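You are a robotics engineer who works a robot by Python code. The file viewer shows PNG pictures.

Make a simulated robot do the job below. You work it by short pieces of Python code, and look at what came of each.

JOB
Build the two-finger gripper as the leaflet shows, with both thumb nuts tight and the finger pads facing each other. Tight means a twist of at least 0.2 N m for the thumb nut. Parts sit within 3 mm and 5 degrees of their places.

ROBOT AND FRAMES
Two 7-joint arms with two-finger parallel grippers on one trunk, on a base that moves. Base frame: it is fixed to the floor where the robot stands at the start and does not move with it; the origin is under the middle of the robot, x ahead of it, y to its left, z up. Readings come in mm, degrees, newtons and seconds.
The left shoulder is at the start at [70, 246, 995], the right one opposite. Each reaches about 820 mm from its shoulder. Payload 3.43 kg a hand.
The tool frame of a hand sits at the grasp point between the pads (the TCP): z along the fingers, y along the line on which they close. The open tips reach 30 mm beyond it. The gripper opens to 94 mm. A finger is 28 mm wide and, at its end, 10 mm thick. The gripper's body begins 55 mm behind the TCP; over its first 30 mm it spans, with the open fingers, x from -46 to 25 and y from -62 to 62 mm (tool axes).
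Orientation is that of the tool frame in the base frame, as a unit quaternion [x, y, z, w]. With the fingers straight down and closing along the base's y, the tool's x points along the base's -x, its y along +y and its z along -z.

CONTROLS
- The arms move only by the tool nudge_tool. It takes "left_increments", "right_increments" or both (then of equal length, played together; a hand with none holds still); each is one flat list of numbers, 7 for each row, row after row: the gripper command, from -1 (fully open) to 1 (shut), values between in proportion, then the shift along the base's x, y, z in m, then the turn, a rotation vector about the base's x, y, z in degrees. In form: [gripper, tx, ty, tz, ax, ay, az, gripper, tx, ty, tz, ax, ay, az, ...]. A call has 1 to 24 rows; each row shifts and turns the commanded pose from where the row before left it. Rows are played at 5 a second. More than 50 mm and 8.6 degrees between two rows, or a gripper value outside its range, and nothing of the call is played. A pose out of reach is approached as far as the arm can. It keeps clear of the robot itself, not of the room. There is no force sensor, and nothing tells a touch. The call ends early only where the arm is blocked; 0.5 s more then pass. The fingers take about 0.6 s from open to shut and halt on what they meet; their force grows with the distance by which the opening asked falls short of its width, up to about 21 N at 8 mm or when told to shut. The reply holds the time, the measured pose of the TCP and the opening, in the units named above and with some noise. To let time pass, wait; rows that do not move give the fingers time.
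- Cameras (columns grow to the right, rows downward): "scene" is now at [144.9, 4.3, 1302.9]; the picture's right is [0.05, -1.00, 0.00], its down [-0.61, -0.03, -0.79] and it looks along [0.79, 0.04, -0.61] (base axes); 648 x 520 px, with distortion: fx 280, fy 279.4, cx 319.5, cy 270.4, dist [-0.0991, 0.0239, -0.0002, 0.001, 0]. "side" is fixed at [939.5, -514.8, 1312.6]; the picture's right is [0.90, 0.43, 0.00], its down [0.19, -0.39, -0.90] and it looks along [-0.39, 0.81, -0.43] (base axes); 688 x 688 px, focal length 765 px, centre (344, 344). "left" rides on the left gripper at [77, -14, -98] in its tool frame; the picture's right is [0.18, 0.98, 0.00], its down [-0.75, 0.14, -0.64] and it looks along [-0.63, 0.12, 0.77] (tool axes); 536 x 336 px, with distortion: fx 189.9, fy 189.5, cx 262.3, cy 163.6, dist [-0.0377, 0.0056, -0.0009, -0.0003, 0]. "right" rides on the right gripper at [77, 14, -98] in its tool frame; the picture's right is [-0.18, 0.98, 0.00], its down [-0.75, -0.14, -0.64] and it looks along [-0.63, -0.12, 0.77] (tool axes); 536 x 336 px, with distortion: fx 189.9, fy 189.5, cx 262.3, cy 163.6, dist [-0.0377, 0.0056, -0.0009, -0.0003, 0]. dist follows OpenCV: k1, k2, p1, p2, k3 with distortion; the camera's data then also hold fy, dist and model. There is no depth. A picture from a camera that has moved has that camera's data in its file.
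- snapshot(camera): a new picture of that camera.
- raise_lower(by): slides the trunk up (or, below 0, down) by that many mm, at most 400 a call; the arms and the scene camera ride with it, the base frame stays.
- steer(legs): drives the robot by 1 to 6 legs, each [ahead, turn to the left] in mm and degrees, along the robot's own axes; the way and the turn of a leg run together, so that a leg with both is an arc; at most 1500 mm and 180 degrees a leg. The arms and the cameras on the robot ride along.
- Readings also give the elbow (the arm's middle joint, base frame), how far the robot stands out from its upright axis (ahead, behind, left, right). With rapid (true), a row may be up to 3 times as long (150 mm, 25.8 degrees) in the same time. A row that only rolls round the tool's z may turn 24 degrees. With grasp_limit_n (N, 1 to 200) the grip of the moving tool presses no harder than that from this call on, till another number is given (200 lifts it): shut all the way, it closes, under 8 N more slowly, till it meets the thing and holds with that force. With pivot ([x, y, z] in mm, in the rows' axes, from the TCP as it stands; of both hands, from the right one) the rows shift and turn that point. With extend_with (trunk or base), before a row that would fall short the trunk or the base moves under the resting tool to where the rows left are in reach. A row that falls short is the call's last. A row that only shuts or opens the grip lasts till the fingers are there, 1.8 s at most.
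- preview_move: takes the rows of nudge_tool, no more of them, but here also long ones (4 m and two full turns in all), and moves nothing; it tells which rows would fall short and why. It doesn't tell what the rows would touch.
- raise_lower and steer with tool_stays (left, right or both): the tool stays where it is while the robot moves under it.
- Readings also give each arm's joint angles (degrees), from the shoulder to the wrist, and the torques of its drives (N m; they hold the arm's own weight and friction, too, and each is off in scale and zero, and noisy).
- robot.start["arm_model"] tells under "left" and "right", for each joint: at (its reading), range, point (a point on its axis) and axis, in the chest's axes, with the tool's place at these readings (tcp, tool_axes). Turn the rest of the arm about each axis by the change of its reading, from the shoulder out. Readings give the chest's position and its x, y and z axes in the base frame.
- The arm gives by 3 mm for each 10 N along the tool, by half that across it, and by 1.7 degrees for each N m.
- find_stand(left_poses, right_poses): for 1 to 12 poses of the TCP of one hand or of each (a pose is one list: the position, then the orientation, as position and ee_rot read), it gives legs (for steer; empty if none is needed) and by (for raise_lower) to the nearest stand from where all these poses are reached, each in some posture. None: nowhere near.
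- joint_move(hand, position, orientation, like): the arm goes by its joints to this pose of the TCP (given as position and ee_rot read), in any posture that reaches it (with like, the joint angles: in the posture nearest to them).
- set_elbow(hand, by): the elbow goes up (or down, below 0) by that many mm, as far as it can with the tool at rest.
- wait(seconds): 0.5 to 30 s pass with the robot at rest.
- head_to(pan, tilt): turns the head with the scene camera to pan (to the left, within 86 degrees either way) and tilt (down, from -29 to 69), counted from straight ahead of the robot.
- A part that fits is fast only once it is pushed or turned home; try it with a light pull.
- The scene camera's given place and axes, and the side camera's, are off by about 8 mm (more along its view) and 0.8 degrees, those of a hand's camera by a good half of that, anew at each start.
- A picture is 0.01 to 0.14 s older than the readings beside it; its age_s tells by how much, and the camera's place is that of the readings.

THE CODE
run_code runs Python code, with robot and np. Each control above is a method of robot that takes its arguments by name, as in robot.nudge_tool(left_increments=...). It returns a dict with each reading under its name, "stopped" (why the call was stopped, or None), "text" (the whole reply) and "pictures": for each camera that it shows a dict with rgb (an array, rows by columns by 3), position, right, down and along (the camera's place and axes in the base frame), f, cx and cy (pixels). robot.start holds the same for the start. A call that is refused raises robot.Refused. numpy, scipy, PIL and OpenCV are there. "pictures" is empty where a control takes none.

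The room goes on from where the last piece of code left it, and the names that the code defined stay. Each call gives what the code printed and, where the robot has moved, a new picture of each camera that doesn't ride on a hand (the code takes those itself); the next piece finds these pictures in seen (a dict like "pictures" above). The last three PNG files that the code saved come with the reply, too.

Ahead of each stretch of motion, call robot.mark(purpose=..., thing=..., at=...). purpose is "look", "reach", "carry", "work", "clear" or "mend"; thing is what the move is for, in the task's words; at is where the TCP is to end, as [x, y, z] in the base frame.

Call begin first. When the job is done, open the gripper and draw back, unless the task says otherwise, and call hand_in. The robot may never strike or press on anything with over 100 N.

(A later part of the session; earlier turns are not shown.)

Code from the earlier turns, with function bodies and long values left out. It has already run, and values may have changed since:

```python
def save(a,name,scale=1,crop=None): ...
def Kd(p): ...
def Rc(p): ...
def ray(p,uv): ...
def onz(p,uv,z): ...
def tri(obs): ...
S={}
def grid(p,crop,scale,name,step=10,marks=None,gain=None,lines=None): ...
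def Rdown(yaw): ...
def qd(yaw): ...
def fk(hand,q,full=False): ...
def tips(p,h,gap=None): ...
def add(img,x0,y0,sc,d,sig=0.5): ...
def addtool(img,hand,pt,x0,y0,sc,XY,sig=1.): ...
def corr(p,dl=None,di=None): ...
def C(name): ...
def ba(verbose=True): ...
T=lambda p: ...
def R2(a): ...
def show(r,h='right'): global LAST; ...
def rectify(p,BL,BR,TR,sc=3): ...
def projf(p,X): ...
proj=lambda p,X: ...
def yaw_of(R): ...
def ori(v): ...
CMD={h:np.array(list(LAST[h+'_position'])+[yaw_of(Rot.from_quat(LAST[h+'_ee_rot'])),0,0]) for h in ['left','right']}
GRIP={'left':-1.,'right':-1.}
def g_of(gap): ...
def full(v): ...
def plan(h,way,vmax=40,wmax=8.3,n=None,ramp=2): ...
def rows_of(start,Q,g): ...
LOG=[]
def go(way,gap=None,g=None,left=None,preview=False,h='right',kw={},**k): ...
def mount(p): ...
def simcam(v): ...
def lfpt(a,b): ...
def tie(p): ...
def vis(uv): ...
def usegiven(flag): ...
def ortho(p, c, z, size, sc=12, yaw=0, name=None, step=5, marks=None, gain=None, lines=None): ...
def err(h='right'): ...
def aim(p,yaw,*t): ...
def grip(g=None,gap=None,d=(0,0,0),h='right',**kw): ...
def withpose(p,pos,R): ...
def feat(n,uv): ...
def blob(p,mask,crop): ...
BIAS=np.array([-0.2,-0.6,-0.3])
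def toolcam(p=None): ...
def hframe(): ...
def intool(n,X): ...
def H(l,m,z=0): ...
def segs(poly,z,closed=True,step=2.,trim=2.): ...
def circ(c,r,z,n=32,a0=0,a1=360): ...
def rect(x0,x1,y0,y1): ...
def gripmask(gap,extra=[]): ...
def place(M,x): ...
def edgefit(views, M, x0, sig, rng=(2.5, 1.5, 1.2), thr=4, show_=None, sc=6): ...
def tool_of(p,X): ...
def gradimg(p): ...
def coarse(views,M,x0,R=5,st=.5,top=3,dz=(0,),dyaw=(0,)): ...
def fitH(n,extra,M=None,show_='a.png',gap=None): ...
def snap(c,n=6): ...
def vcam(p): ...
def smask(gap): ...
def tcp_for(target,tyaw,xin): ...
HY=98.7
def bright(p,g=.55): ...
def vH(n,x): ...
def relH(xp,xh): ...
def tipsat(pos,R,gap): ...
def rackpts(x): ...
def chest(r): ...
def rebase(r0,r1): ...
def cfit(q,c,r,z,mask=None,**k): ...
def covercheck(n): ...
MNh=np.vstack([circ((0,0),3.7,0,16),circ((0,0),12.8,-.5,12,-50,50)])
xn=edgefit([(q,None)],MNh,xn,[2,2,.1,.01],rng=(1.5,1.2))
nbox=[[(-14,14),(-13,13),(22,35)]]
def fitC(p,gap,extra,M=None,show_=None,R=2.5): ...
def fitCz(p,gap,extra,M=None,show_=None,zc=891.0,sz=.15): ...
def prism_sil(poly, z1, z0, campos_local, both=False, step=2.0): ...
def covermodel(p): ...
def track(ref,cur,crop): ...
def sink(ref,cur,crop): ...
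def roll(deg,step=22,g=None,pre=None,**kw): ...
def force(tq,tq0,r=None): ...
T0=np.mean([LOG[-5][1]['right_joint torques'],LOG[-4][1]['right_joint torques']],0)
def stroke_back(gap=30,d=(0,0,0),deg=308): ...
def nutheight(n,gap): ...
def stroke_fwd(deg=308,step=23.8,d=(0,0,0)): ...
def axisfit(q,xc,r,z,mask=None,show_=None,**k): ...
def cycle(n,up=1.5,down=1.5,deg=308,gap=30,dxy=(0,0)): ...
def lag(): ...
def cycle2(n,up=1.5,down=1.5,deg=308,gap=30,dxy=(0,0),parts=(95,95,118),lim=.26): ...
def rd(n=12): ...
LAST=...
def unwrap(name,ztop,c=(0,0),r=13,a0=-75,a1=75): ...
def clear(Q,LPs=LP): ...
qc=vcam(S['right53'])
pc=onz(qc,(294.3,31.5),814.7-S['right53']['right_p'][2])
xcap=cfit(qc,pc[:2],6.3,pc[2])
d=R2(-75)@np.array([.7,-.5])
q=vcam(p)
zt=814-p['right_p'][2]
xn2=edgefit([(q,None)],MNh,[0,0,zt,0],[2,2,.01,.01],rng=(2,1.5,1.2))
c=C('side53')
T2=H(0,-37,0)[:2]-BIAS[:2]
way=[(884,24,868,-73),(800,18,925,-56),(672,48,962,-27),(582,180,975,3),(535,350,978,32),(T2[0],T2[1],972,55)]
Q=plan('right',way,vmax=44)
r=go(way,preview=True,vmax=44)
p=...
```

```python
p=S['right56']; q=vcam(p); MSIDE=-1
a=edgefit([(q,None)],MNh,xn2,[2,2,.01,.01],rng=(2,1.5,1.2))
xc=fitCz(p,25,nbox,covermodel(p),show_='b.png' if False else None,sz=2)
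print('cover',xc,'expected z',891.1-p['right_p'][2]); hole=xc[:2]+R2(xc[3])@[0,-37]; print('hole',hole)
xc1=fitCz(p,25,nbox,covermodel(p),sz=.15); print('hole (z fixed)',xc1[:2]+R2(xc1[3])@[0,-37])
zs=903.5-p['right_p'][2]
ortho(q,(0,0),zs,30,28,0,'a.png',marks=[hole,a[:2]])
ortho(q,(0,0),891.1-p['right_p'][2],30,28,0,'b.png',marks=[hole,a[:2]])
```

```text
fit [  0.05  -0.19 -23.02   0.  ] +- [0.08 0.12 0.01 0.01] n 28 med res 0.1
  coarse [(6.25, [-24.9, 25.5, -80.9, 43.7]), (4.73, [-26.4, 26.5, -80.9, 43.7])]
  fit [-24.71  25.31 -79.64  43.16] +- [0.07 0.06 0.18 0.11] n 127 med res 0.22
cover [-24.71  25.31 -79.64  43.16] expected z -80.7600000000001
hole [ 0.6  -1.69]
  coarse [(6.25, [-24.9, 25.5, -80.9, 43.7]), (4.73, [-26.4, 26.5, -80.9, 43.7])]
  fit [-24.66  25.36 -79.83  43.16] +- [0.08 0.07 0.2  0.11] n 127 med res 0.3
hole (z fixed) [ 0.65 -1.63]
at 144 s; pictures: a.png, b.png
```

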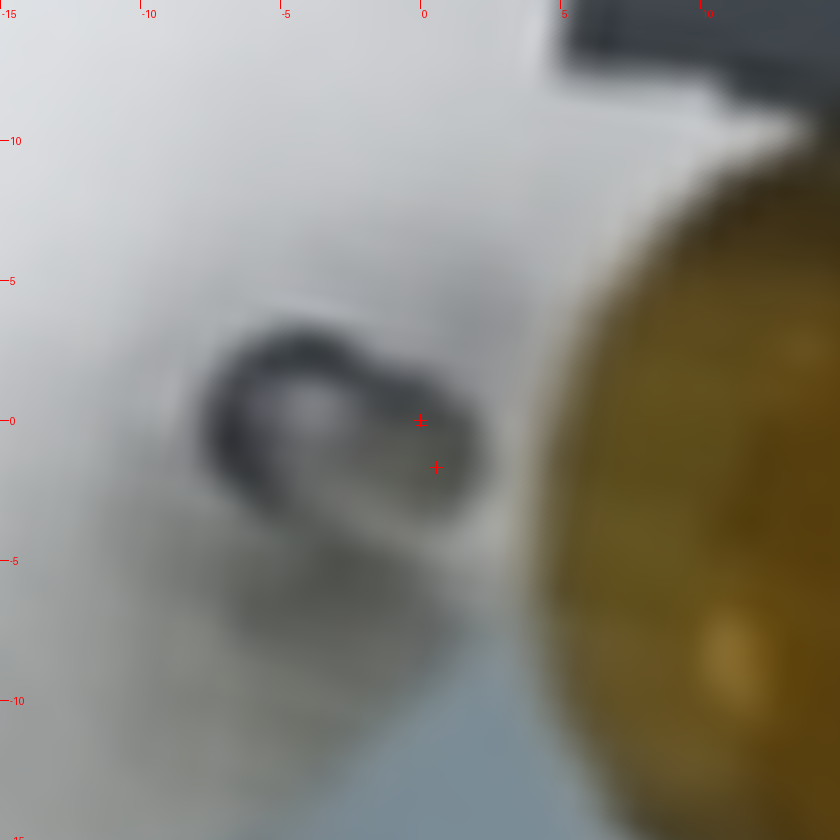

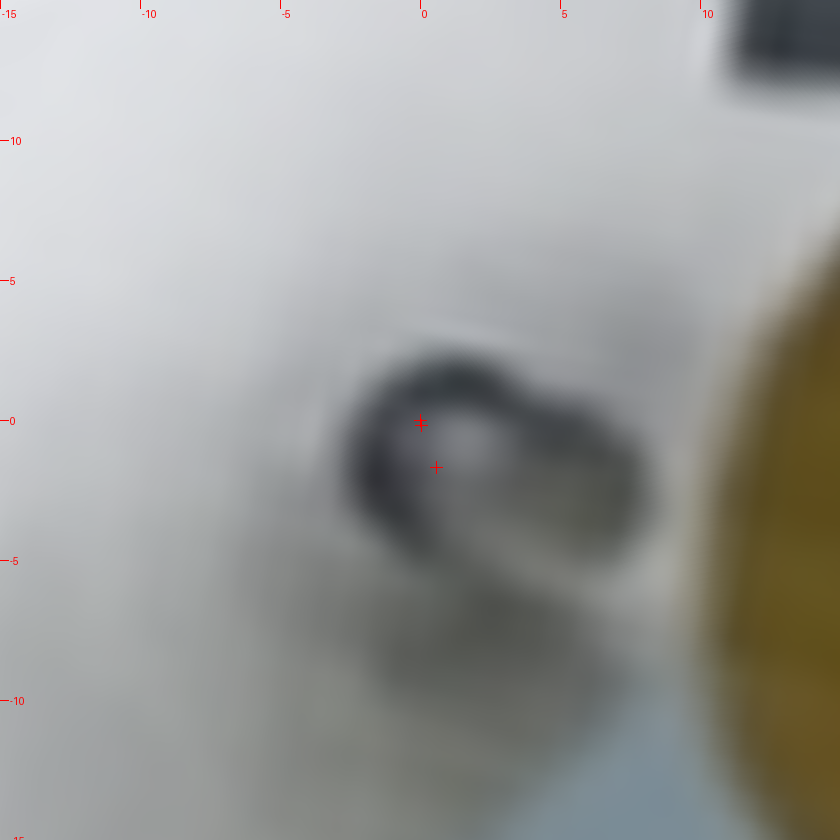

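```python
for k in S:
    if k.startswith('right') and 'cmd' in S[k] and S[k]['cmd'][2]>925 and abs(S[k]['cmd'][0]-407)<4: print(k,S[k]['cmd'][:4],S[k]['read_p'])
k1=[k for k in S if k.startswith('right') and 'cmd' in S[k] and abs(S[k]['cmd'][2]-972)<1 and abs(S[k]['cmd'][0]-407)<4][0]
p1=S[k1]; q1=vcam(p1); xc_=fitCz(p1,25,nbox,covermodel(p1),sz=2); h1=xc_[:2]+R2(xc_[3])@[0,37]; print('nut1 hole',h1,'cover z',xc_[2],891.1-p1['right_p'][2])
print('final-hover cmd in tool frame',R2(-34)@(np.array([407.58,493.02])-p1['cmd'][:2]))
ortho(q1,(0,0),xc_[2]+12.4,30,28,0,'a.png',marks=[h1]); ortho(q,(0,0),xc[2]+12.4,30,28,0,'b.png',marks=[hole])
```

```text
right34 [407.1  493.77 972.    34.  ] [407.7 494.8 973.2]
right35 [407.18 492.8  943.7   34.  ] [406.2 492.8 943.4]
right36 [407.18 492.8  938.7   34.  ] [407.6 493.9 937.3]
right37 [407.18 492.8  934.7   34.  ] [407.1 494.  934.6]
right38 [407.18 492.8  932.7   34.  ] [406.4 493.4 934.6]
right39 [407.18 492.8  932.7  -32.  ] [406.3 493.1 934.4]
right40 [ 407.18  492.8   932.7  -274.  ] [406.7 494.2 933. ]
right41 [407.08 493.4  933.5   34.  ] [406.3 494.5 932.7]
right42 [ 407.58  493.02  933.5  -274.  ] [407.6 493.7 932. ]
right43 [407.58 493.02 935.    34.  ] [408.2 493.8 933.9]
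right43e [ 407.58  493.02  933.5  -274.  ] [406.5 493.8 933.1]
right44 [407.58 493.02 934.7   34.  ] [407.1 493.3 934.7]
right44e [ 407.58  493.02  932.5  -274.  ] [407.  493.8 932.7]
right45 [407.58 493.02 934.5   34.  ] [407.2 493.1 934.1]
right45e [ 407.58  493.02  932.1  -274.  ] [406.3 492.8 932.4]
right46 [ 407.58  493.02  932.1  -283.  ] [406.2 493.2 932.3]
right47 [ 407.58  493.02  926.   -151.  ] [407.4 494.2 926.2]
right48 [ 407.58  493.02  926.   -171.  ] [407.3 493.9 926.5]
right49 [ 407.58  493.02  926.   -215.  ] [406.9 494.1 926.6]
right50 [ 407.58  493.02  926.   -215.  ] [406.9 494.1 926.6]
right51 [ 407.58  493.02  926.   -222.  ] [407.4 493.8 926.6]
  coarse [(6.17, [34.8, -16.9, -81.0, 64.8]), (5.15, [36.3, -17.9, -81.0, 64.8])]
  fit [ 36.03 -18.   -83.06  64.11] +- [0.23 0.25 0.77 0.3 ] n 71 med res 0.29
nut1 hole [ 2.74 -1.84] cover z -83.06038982435736 -80.90000000000009
final-hover cmd in tool frame [-0.02 -0.89]
at 144 s; pictures: a.png, b.png
```

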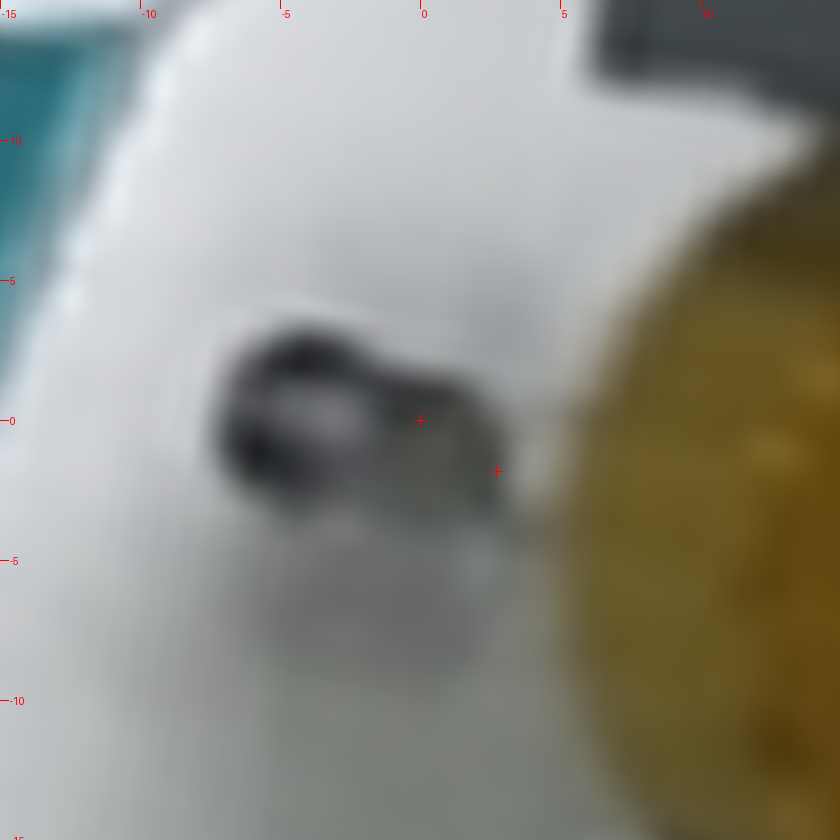

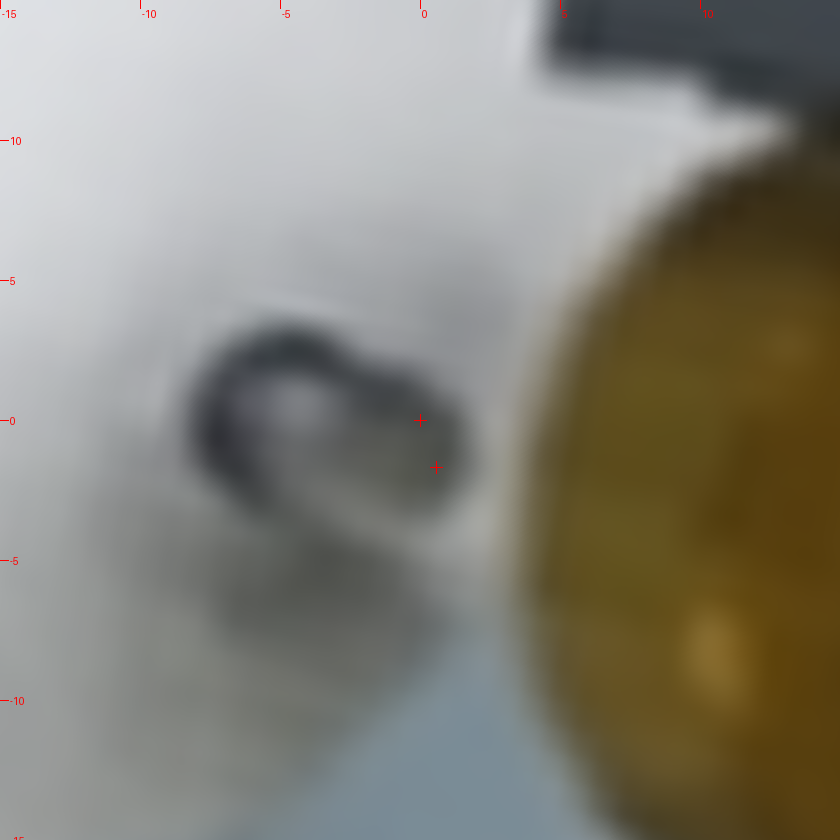

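```python
d=R2(55)@np.array([.1,-.9]); N2=CMD['right'][:2]+d
go([(N2[0],N2[1],944.5,49)],vmax=16)
S['right57']=p=snap('right',8); S['side57']=snap('side',4); q=vcam(p)
grid(p,(180,30,340,190),6,'a.png')
a=edgefit([(q,None)],MNh,xn2,[2,2,.01,.01],rng=(2,1.5,1.2))
xc=fitCz(p,25,nbox,covermodel(p),sz=2); print('expected z',891.1-p['right_p'][2],'hole',xc[:2]+R2(xc[3])@[0,-37])
xc1=fitCz(p,25,nbox,covermodel(p),sz=.15); print('hole (z fixed)',xc1[:2]+R2(xc1[3])@[0,-37])
# nut 1 at the same stage
p1=S['right35']; x_=fitCz(p1,25,nbox,covermodel(p1),sz=2); print('nut1: expected z',891.1-p1['right_p'][2],'hole',x_[:2]+R2(x_[3])@[0,37])
grid(S['scene57'] if 'scene57' in S else snap('scene',4),(335,250,425,340),10,'b.png',10)
```

```text
t 145.0 stop None | p [480.3, 507.6, 944.8] yaw,tilt [49.29 -0.06  0.15] gap 25.0 
 q [87.4, 58.7, 104.2, 110.2, 47.6, 127.1, -160.9] tq [12.23, -0.96, 10.06, 0.03, -0.01, 0.08, 0.11] elbow [582.0, 194.3, 1067.1] chest [45.4, 204.5, 1067.4] base [42.4, 202.6, 61.6]
 cmd [481.27 505.36 944.5   49.     0.     0.  ] meas-cmd [-0.97  2.24  0.3 ]
  fit [  0.05  -0.16 -23.02  -0.  ] +- [0.08 0.11 0.01 0.01] n 28 med res 0.09
  coarse [(6.03, [-27.7, 23.4, -53.3, 49.6]), (4.92, [-29.2, 24.4, -53.3, 49.6])]
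  fit [-27.54  23.1  -53.31  49.18] +- [0.06 0.05 0.13 0.1 ] n 119 med res 0.23
expected z -53.22000000000014 hole [ 0.46 -1.09]
  coarse [(6.03, [-27.7, 23.4, -53.3, 49.6]), (4.92, [-29.2, 24.4, -53.3, 49.6])]
  fit [-27.54  23.1  -53.31  49.18] +- [0.06 0.05 0.1  0.09] n 119 med res 0.24
hole (z fixed) [ 0.46 -1.09]
  coarse [(5.49, [36.2, -16.1, -52.4, 64.8]), (4.59, [36.2, -14.1, -52.4, 64.8])]
  fit [ 36.32 -16.06 -53.43  65.46] +- [0.21 0.23 0.48 0.21] n 58 med res 0.09
nut1: expected z -52.30000000000007 hole [ 2.66 -0.7 ]
at 145 s; pictures: scene, side, a.png, b.png
```

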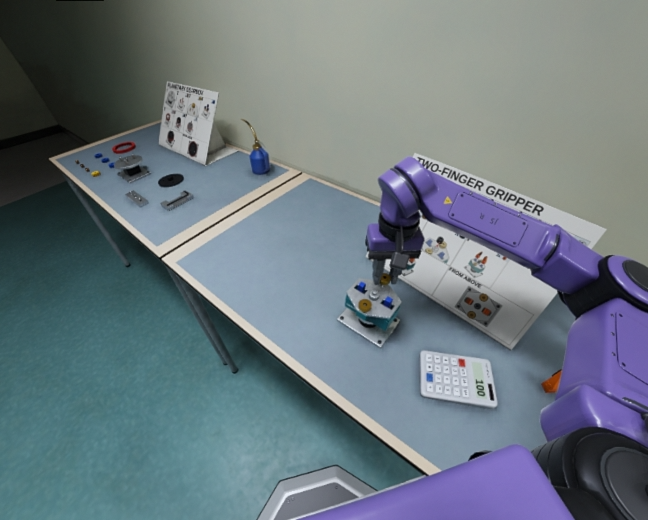

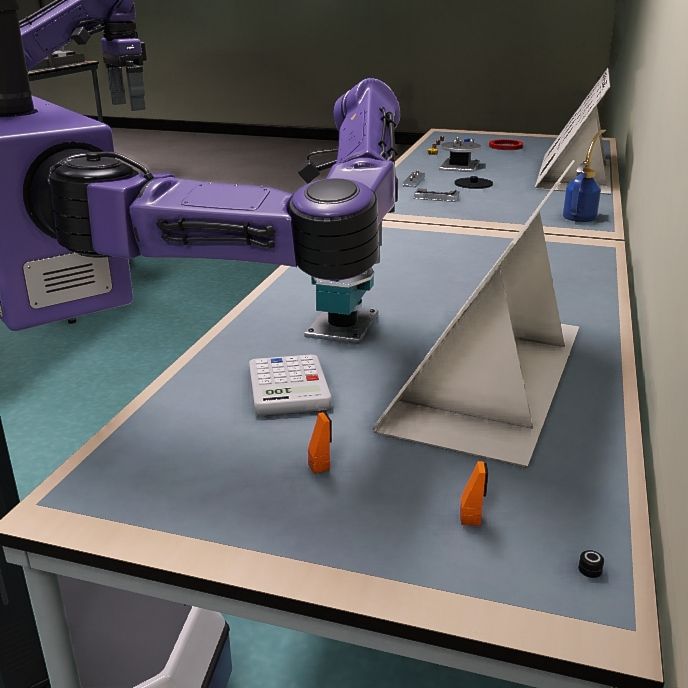

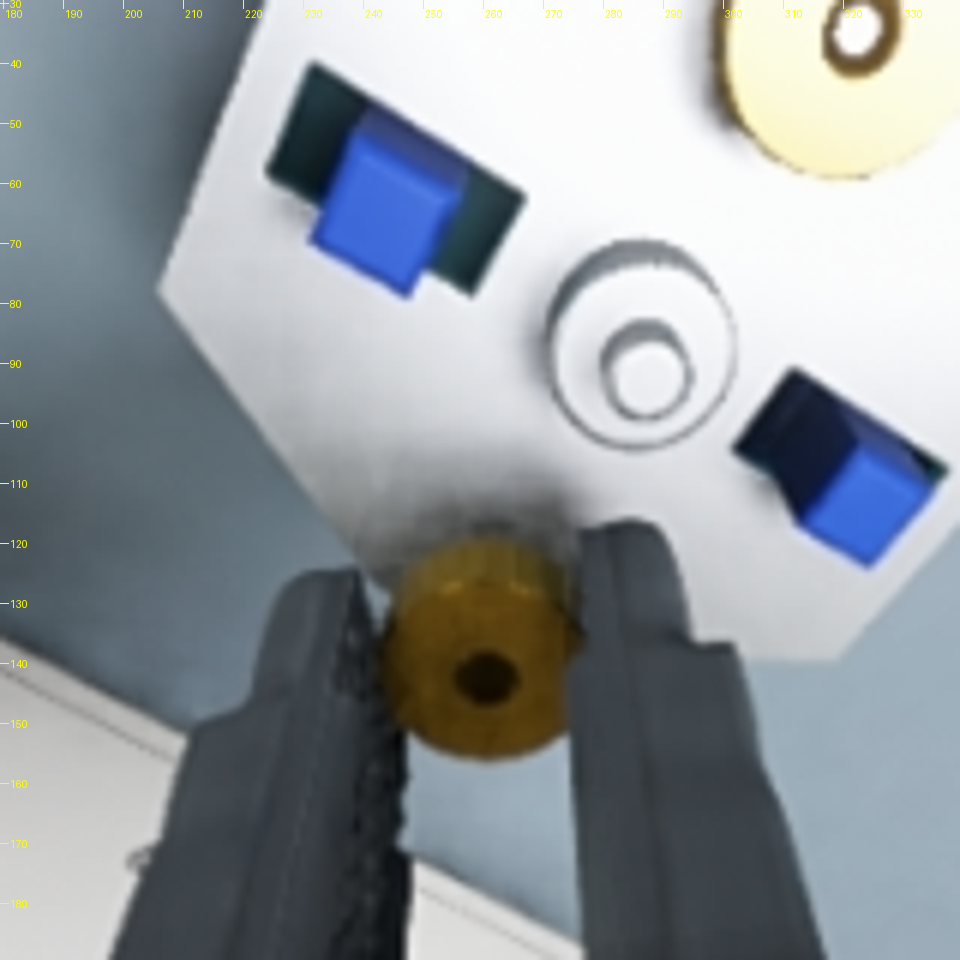

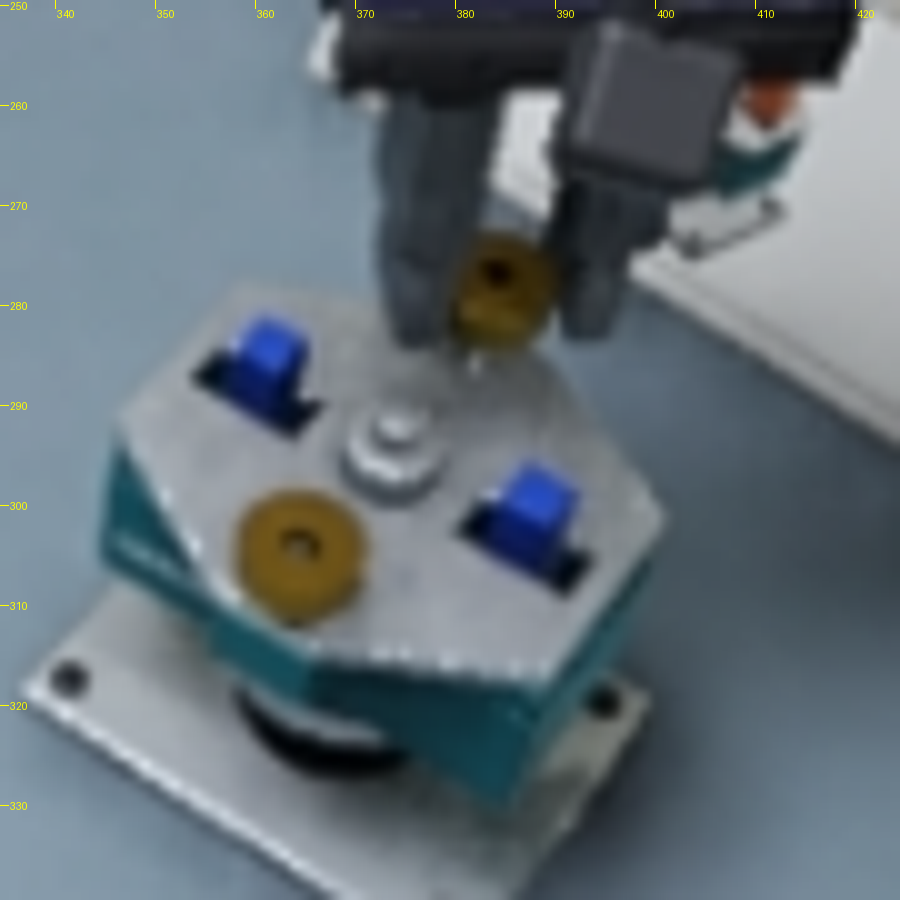

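```python
d=R2(49)@np.array([-.2,-.35]); N2=CMD['right'][:2]+d
T0b=np.array(LAST['right_joint torques'])
def chk(n,gap=25):
    S[f'right{n}']=p=snap('right',8); q=vcam(p)
    a=edgefit([(q,None)],MNh,xn2,[2,2,.01,.01],rng=(2,1.5,1.2))
    xc=fitCz(p,gap,nbox,covermodel(p),sz=2); print('expected z',891.1-p['right_p'][2],'hole',xc[:2]+R2(xc[3])@[0,-37],'F',force(LAST['right_joint torques'],T0b))
    grid(p,(190,80,330,200),7,'a.png'); return a,xc
go([(N2[0],N2[1],937.5,49)],vmax=5); a,xc=chk(58)
if abs(a[0]-.05)<.35 and abs(xc[2]-(891.1-S['right58']['right_p'][2]))<.7:
    go([(N2[0],N2[1],932.6,49)],vmax=4); a,xc=chk(59)
```

```text
t 145.9 stop None | p [480.8, 505.5, 938.7] yaw,tilt [49.39 -0.01  0.26] gap 25.0 
 q [86.6, 59.2, 104.1, 110.6, 47.7, 125.9, -160.5] tq [12.04, 0.71, 9.46, 0.17, -0.15, 0.0, 0.13] elbow [583.5, 191.4, 1064.2] chest [45.1, 204.7, 1067.4] base [42.4, 202.6, 61.6]
 cmd [481.4  504.98 937.5   49.     0.     0.  ] meas-cmd [-0.6   0.52  1.2 ]
  fit [  0.06  -0.13 -23.02   0.  ] +- [0.08 0.1  0.01 0.01] n 28 med res 0.09
  coarse [(5.94, [-27.3, 24.0, -46.5, 49.6]), (5.32, [-28.8, 25.0, -46.5, 49.6])]
  fit [-27.46  24.13 -47.22  49.24] +- [0.07 0.04 0.19 0.12] n 110 med res 0.29
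expected z -46.40000000000009 hole [ 0.57 -0.03] F [ 0.81 -0.14 -1.06]
at 146 s; pictures: scene, side, a.png
```

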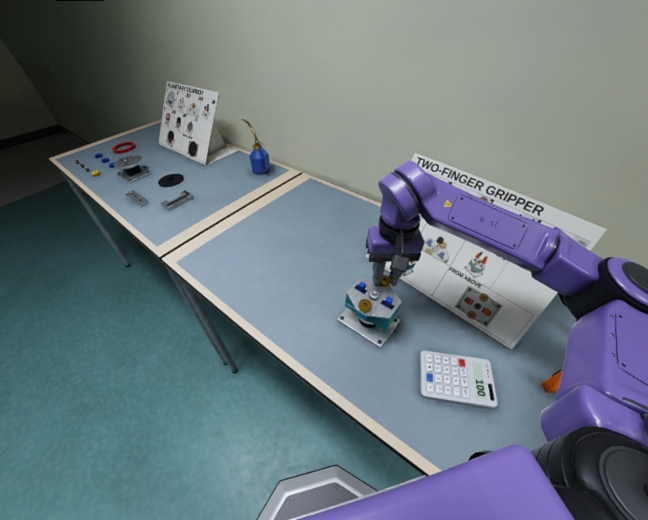

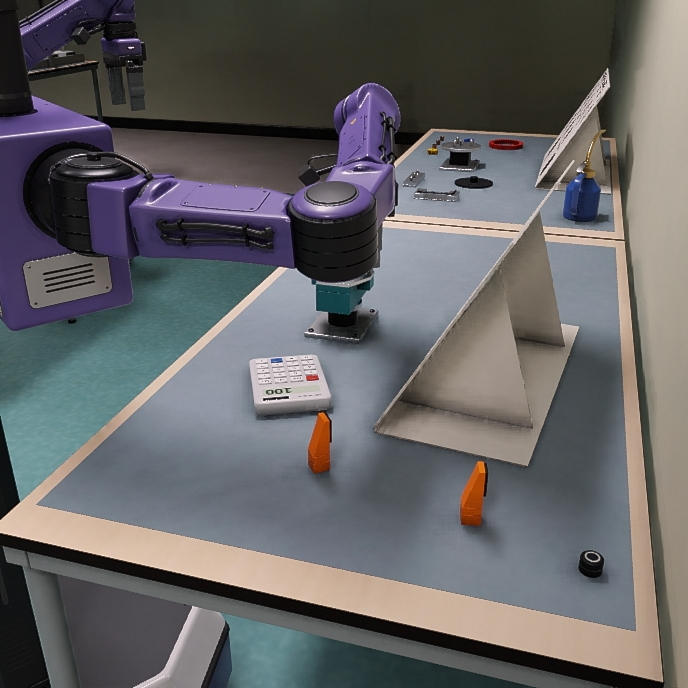

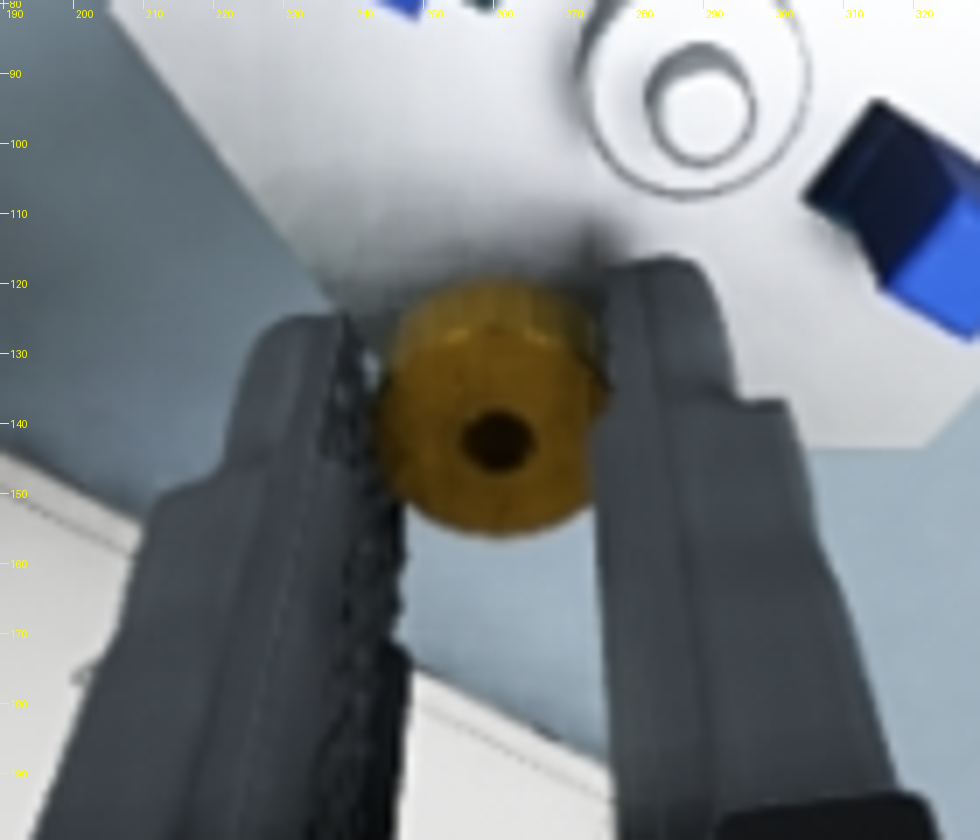

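```python
go([(N2[0],N2[1],932.4,49)],vmax=4); a,xc=chk(59)
p1=S['right38']; x_=fitCz(p1,25,nbox,covermodel(p1),sz=2); print('nut1 at this stage: cover z',x_[2])
print([ (round(c[2],1), force(r['right_joint torques'],T0).round(1)) for c,r in LOG if abs(c[0]-407.18)<.01])
```

```text
t 146.8 stop None | p [480.1, 506.6, 934.5] yaw,tilt [49.39 -0.06  0.15] gap 24.8 
 q [86.0, 59.2, 103.9, 110.6, 47.7, 125.3, -160.1] tq [11.88, 0.74, 9.2, -0.69, -0.42, -0.2, 0.03] elbow [583.8, 193.1, 1061.6] chest [44.4, 203.7, 1066.6] base [42.3, 202.6, 61.6]
 cmd [481.4  504.98 932.4   49.     0.     0.  ] meas-cmd [-1.3   1.62  2.1 ]
  fit [ -0.18  -0.06 -23.02  -0.  ] +- [0.08 0.12 0.01 0.01] n 28 med res 0.1
  coarse [(5.7, [-26.9, 23.8, -41.6, 49.6]), (5.18, [-28.4, 24.8, -41.6, 49.6])]
  fit [-26.87  23.63 -42.57  48.95] +- [0.04 0.04 0.11 0.09] n 107 med res 0.19
expected z -41.48000000000002 hole [ 1.03 -0.67] F [ 1.99  0.54 -2.  ]
  coarse [(5.6, [34.6, -16.1, -41.8, 64.8]), (4.53, [33.6, -14.6, -41.8, 64.8])]
  fit [ 34.76 -16.3  -42.72  65.33] +- [0.19 0.21 0.37 0.2 ] n 58 med res 0.08
nut1 at this stage: cover z -42.718742536694265
[(np.float64(943.7), array([-0.1,  0.6,  0.2])), (np.float64(938.7), array([ 0.1, -0.6, -0.2])), (np.float64(934.7), array([ 0.4, -1.2, -1.7])), (np.float64(932.7), array([ 0.6, -5.2, -1.6])), (np.float64(932.7), array([-0.5, -3.6, -2.6])), (np.float64(932.7), array([ 1. , -2.9, -1.6]))]
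at 147 s; pictures: scene, side, a.png
```

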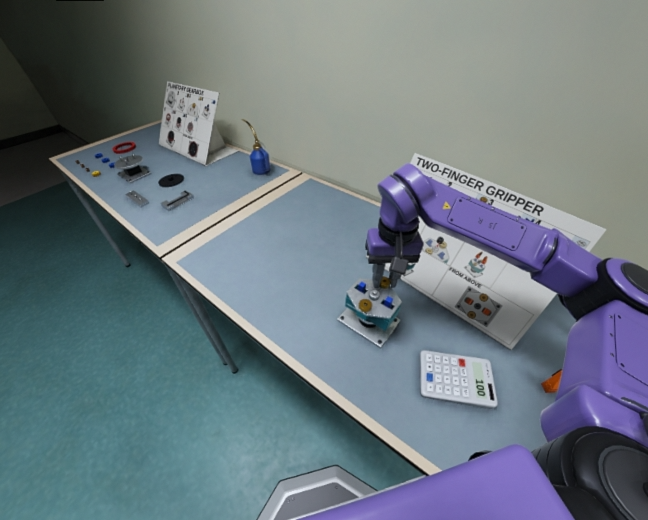

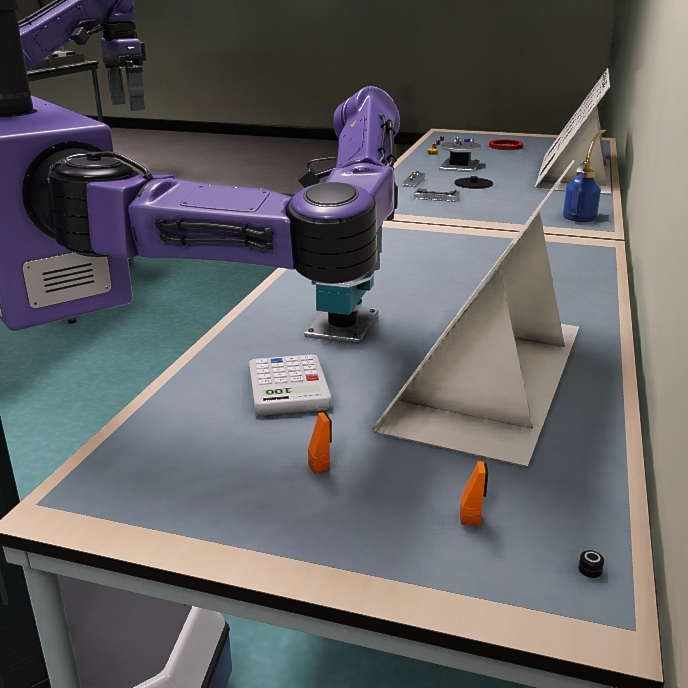

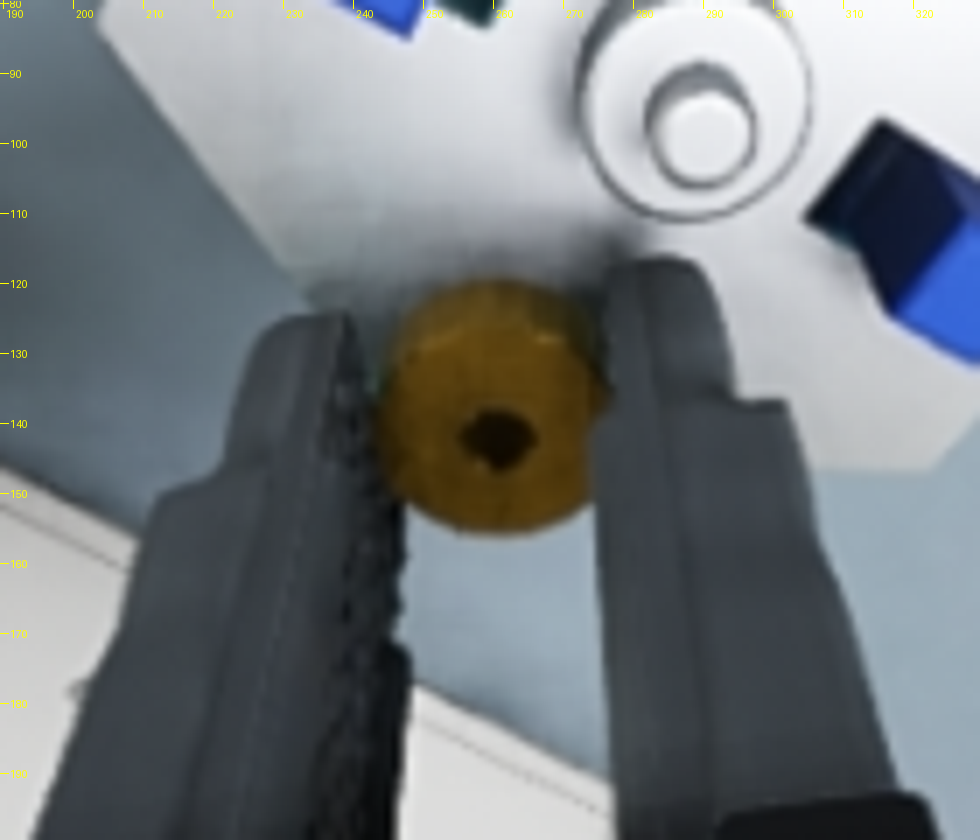

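```python
robot.mark(purpose='work', thing='thumb nut 2', at=[481.4,505.0,932.4])
roll(-320,step=23); print('lag',lag()); a,xc=chk(60)
nutheight('right60',25)
```

```text
t 150.1 stop None | p [480.4, 504.8, 933.6] yaw,tilt [89.03 -0.08 -0.24] gap 24.5 
 q [70.9, 55.4, 122.3, 110.5, 30.9, 140.6, 149.8] tq [11.18, 1.81, 8.57, 0.21, -0.69, -0.84, 0.17] elbow [577.7, 204.3, 1014.5] chest [44.4, 201.9, 1063.3] base [42.3, 202.6, 61.6]
 cmd [ 481.4   504.98  932.4  -271.      0.      0.  ] meas-cmd [-1.   -0.18  1.2 ]
lag 0.027359074085552493
  fit [  0.86  -0.02 -23.02   0.  ] +- [0.08 0.12 0.01 0.01] n 27 med res 0.1
  coarse [(5.93, [-3.5, 35.8, -41.4, 9.7]), (4.65, [-5.0, 36.8, -41.4, 9.7])]
  fit [ -3.03  35.91 -43.35   9.53] +- [0.04 0.07 0.18 0.11] n 105 med res 0.17
expected z -41.30000000000007 hole [ 3.09 -0.58] F [ 2.    3.74 -4.8 ]
right60 cover z -43.35 hole [ 3.09 -0.58] nut [ 1.2 -0.1] nut top above cover 16.92
at 150 s; pictures: scene, side, a.png
```

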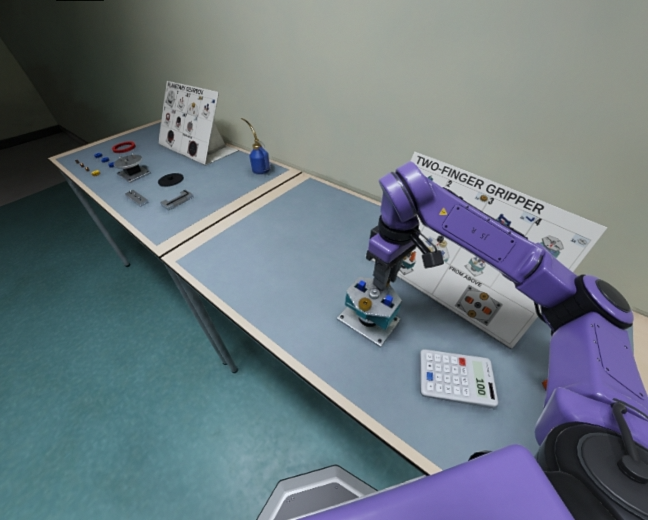

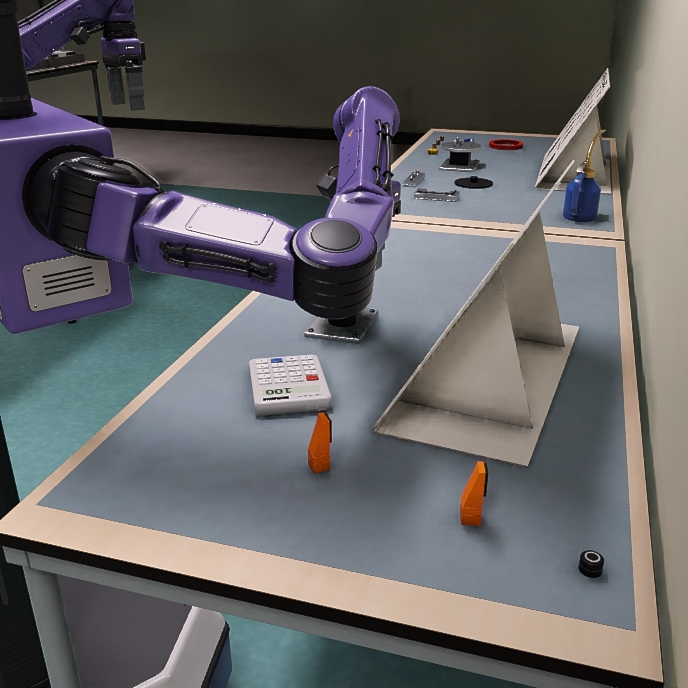

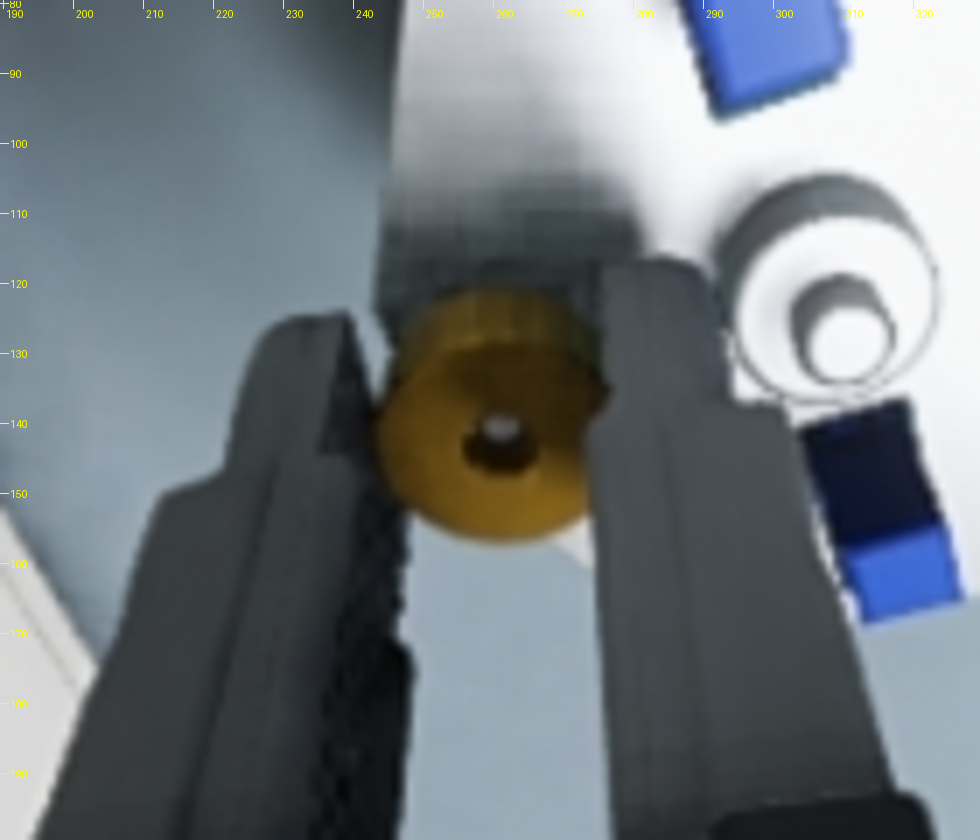

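```python
stroke_back(gap=31,d=(0,0,1.8),deg=320)
S['right61']=p=snap('right',8); nutheight('right61',31); print(err(),lag())
grid(p,(190,80,330,200),7,'a.png')
nutheight_=MSIDE; MSIDE=1; nutheight('right41',30); MSIDE=-1
grid(S['right41'],(190,80,330,200),7,'b.png')
```

```text
t 154.1 stop None | p [480.5, 506.3, 931.8] yaw,tilt [49.39 -0.41 -0.06] gap 30.3 
 q [106.0, 59.5, 81.3, 110.6, 62.2, 112.5, -153.7] tq [12.57, -2.89, 9.3, -0.49, 0.05, 0.2, 0.03] elbow [581.7, 185.3, 1107.3] chest [45.0, 205.6, 1063.1] base [42.4, 202.6, 61.6]
right61 cover z -42.13 hole [-0.63 -0.6 ] nut [-0.62  0.04] nut top above cover 18.43
[-0.9   1.32 -2.4 ] 0.39095736646774526
right41 cover z -41.83 hole [ 1.66 -1.32] nut [ 0.88 -0.94] nut top above cover 17.05
at 154 s; pictures: scene, side, a.png, b.png
```

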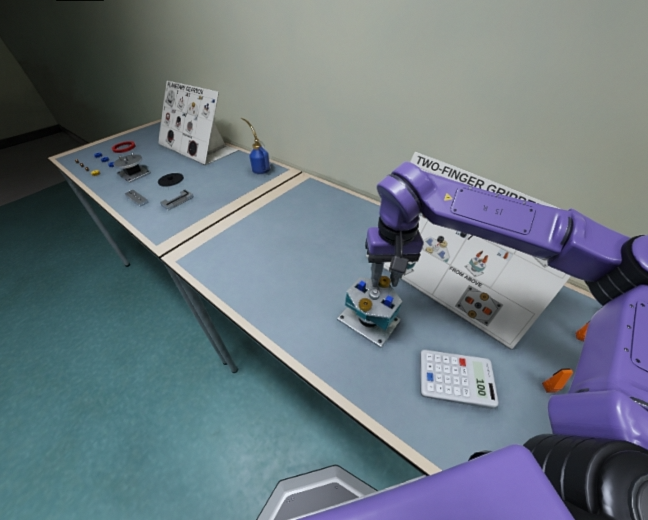

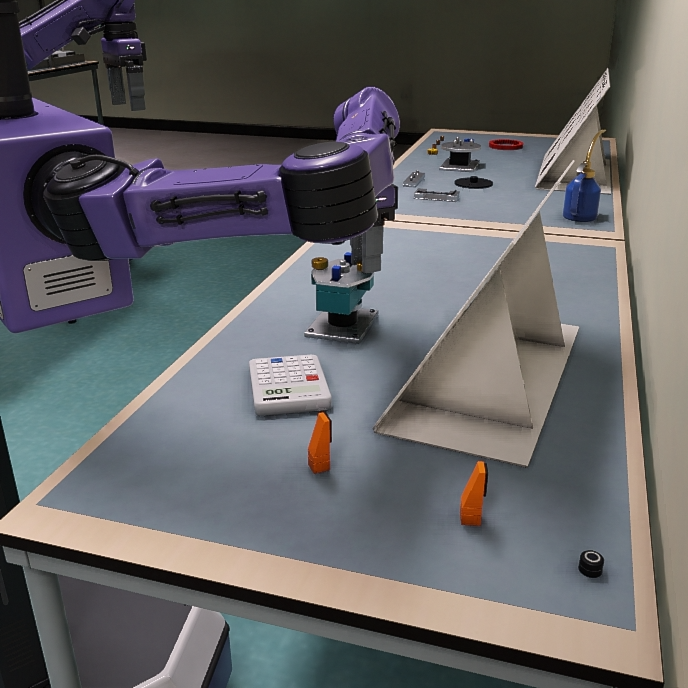

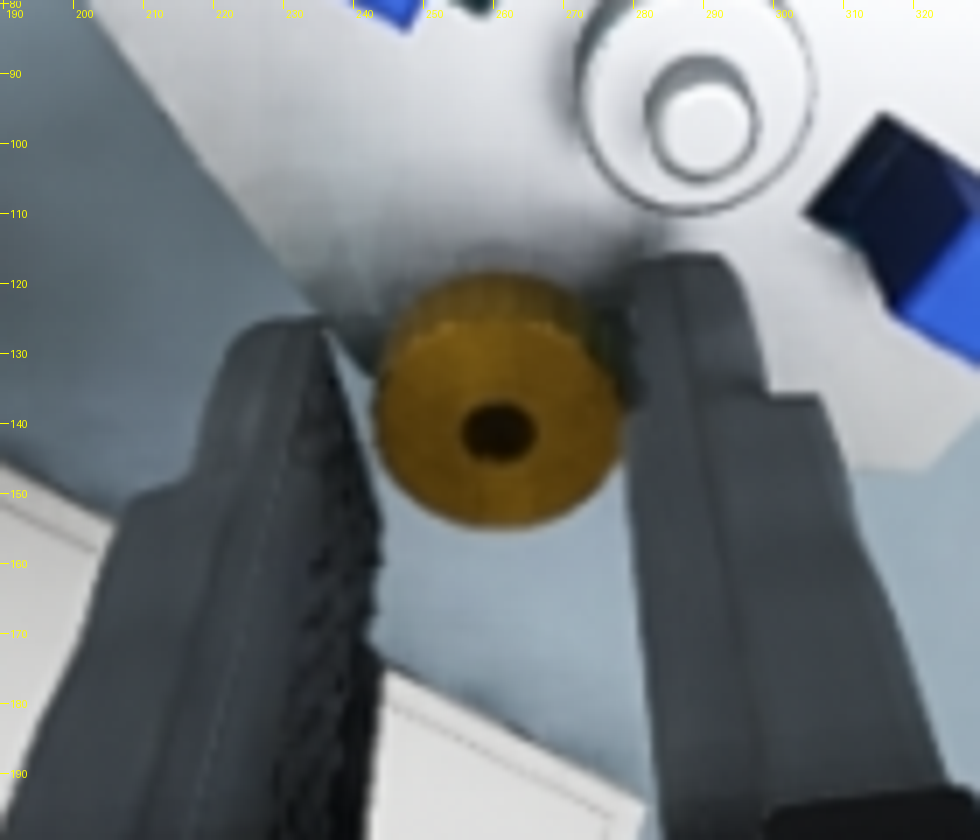

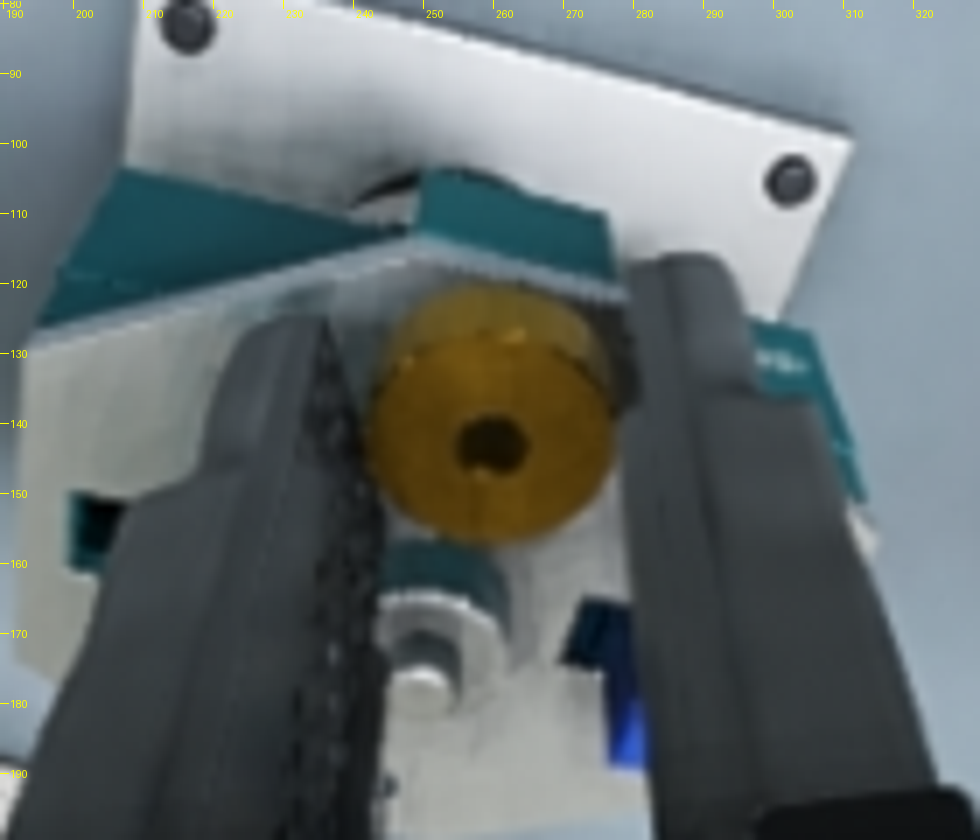

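```python
import io,contextlib
def relnut(k,side=-1,verbose=True):
    p=S[k]; q=vcam(p); psi=yaw_of(p['right_R'])
    with contextlib.redirect_stdout(io.StringIO()):
        xc=fitCz(p,p['right_gap'],nbox,covermodel(p),sz=2)
        zs=891.1+17.4-p['right_p'][2]; o=q['position']
        X=np.r_[xc[:2],xc[2]+17.4]; X=o+(X-o)*(zs-o[2])/(X[2]-o[2])
        s=cfit(q,X[:2],4.8,zs); a=edgefit([(q,None)],MNh,[.3,-.2,-23.5,0],[2,2,.01,.01],rng=(2,1.5,1.2))
    hole=s[:2]+R2(HY-.4-psi)@[0,side*37]
    v=a[:3]-o; e=v[:2]/np.linalg.norm(v[:2]); t=((hole-o[:2])@e)/(v[:2]@e); X=o+v*t
    print(k,'stub',s.round(2),'hole',hole.round(2),'nut',X[:2].round(2),'nut top above cover',(X[2]-zs+17.4).round(2)); return X
for k in ['right57','right58','right59','right61']: relnut(k)
```

```text
right57 stub [-27.33  23.09 -35.82] hole [ 0.68 -1.08] nut [ 0.85 -0.32] nut top above cover 29.04
right58 stub [-27.54  23.76 -29.  ] hole [ 0.46 -0.42] nut [ 0.51 -0.22] nut top above cover 22.72
right59 stub [-27.22  23.78 -24.08] hole [ 0.78 -0.41] nut [ 0.81 -0.27] nut top above cover 16.98
right61 stub [-28.59  23.23 -24.98] hole [-0.58 -0.96] nut [-0.38 -0.02] nut top above cover 18.5
at 154 s; pictures: none, as the robot has not moved
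```

```python
def stroke2(deg=320,down=.8,press=1.2,step=23):
    n=int(np.ceil(deg/step)); rows=[]
    if down: rows+=[GRIP['right'],0,0,-down/1000,0,0,0]
    rows+=[1,0,0,0,0,0,0]
    if press: rows+=[1,0,0,-press/1000,0,0,0]
    rows+=[1,0,0,0,0,0,-deg/n]*n
    r=robot.nudge_tool(right_increments=rows); CMD['right'][3]-=deg; CMD['right'][2]-=down+press; GRIP['right']=1.
    if r['stopped']: print('STOPPED',r['text'])
    show(r); print(' cmd',CMD['right'],'meas-cmd',err(),'t7',r['right_joint torques'][6],'lag',round(lag(),2)); LOG.append((CMD['right'].copy(),{k:v for k,v in r.items() if k not in('pictures','text')})); return r
S['scene61']=snap('scene',8)
stroke2(down=0,press=1.6); S['right62']=snap('right',8); grid(S['right62'],(190,80,330,200),7,'b.png')
stroke_back(gap=31,d=(0,0,1.6),deg=320)
S['right63']=p=snap('right',8); nutheight('right63',31); relnut('right63'); print(err(),lag())
grid(p,(190,80,330,200),7,'a.png')
```

```text
t 158.1 stop None | p [480.7, 505.3, 934.8] yaw,tilt [88.87 -0.25  0.24] gap 24.5 
 q [72.4, 55.9, 120.6, 110.7, 33.1, 138.3, 151.6] tq [11.12, 2.03, 7.64, 0.28, -0.11, 0.37, 0.07] elbow [578.3, 200.7, 1020.9] chest [44.4, 204.1, 1063.4] base [42.4, 202.6, 61.6]
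 cmd [ 481.4   504.98  932.6  -271.      0.      0.  ] meas-cmd [-0.7   0.32  2.2 ] t7 0.07 lag -0.13
t 162.1 stop None | p [481.2, 506.0, 933.7] yaw,tilt [49.54 -0.36  0.04] gap 30.5 
 q [107.0, 59.5, 80.1, 110.7, 63.0, 111.7, -153.6] tq [12.75, -2.29, 9.75, -0.3, 0.15, 0.25, 0.01] elbow [580.5, 185.8, 1109.6] chest [45.1, 204.2, 1064.7] base [42.4, 202.6, 61.6]
right63 cover z -42.2 hole [-0.06 -0.19] nut [-1.28  0.44] nut top above cover 16.64
right63 stub [-27.2   24.54 -25.36] hole [0.79 0.33] nut [0.71 0.01] nut top above cover 16.09
[-0.2   1.02 -0.5 ] 0.5428496369401046
at 162 s; pictures: scene, side, b.png, a.png
```

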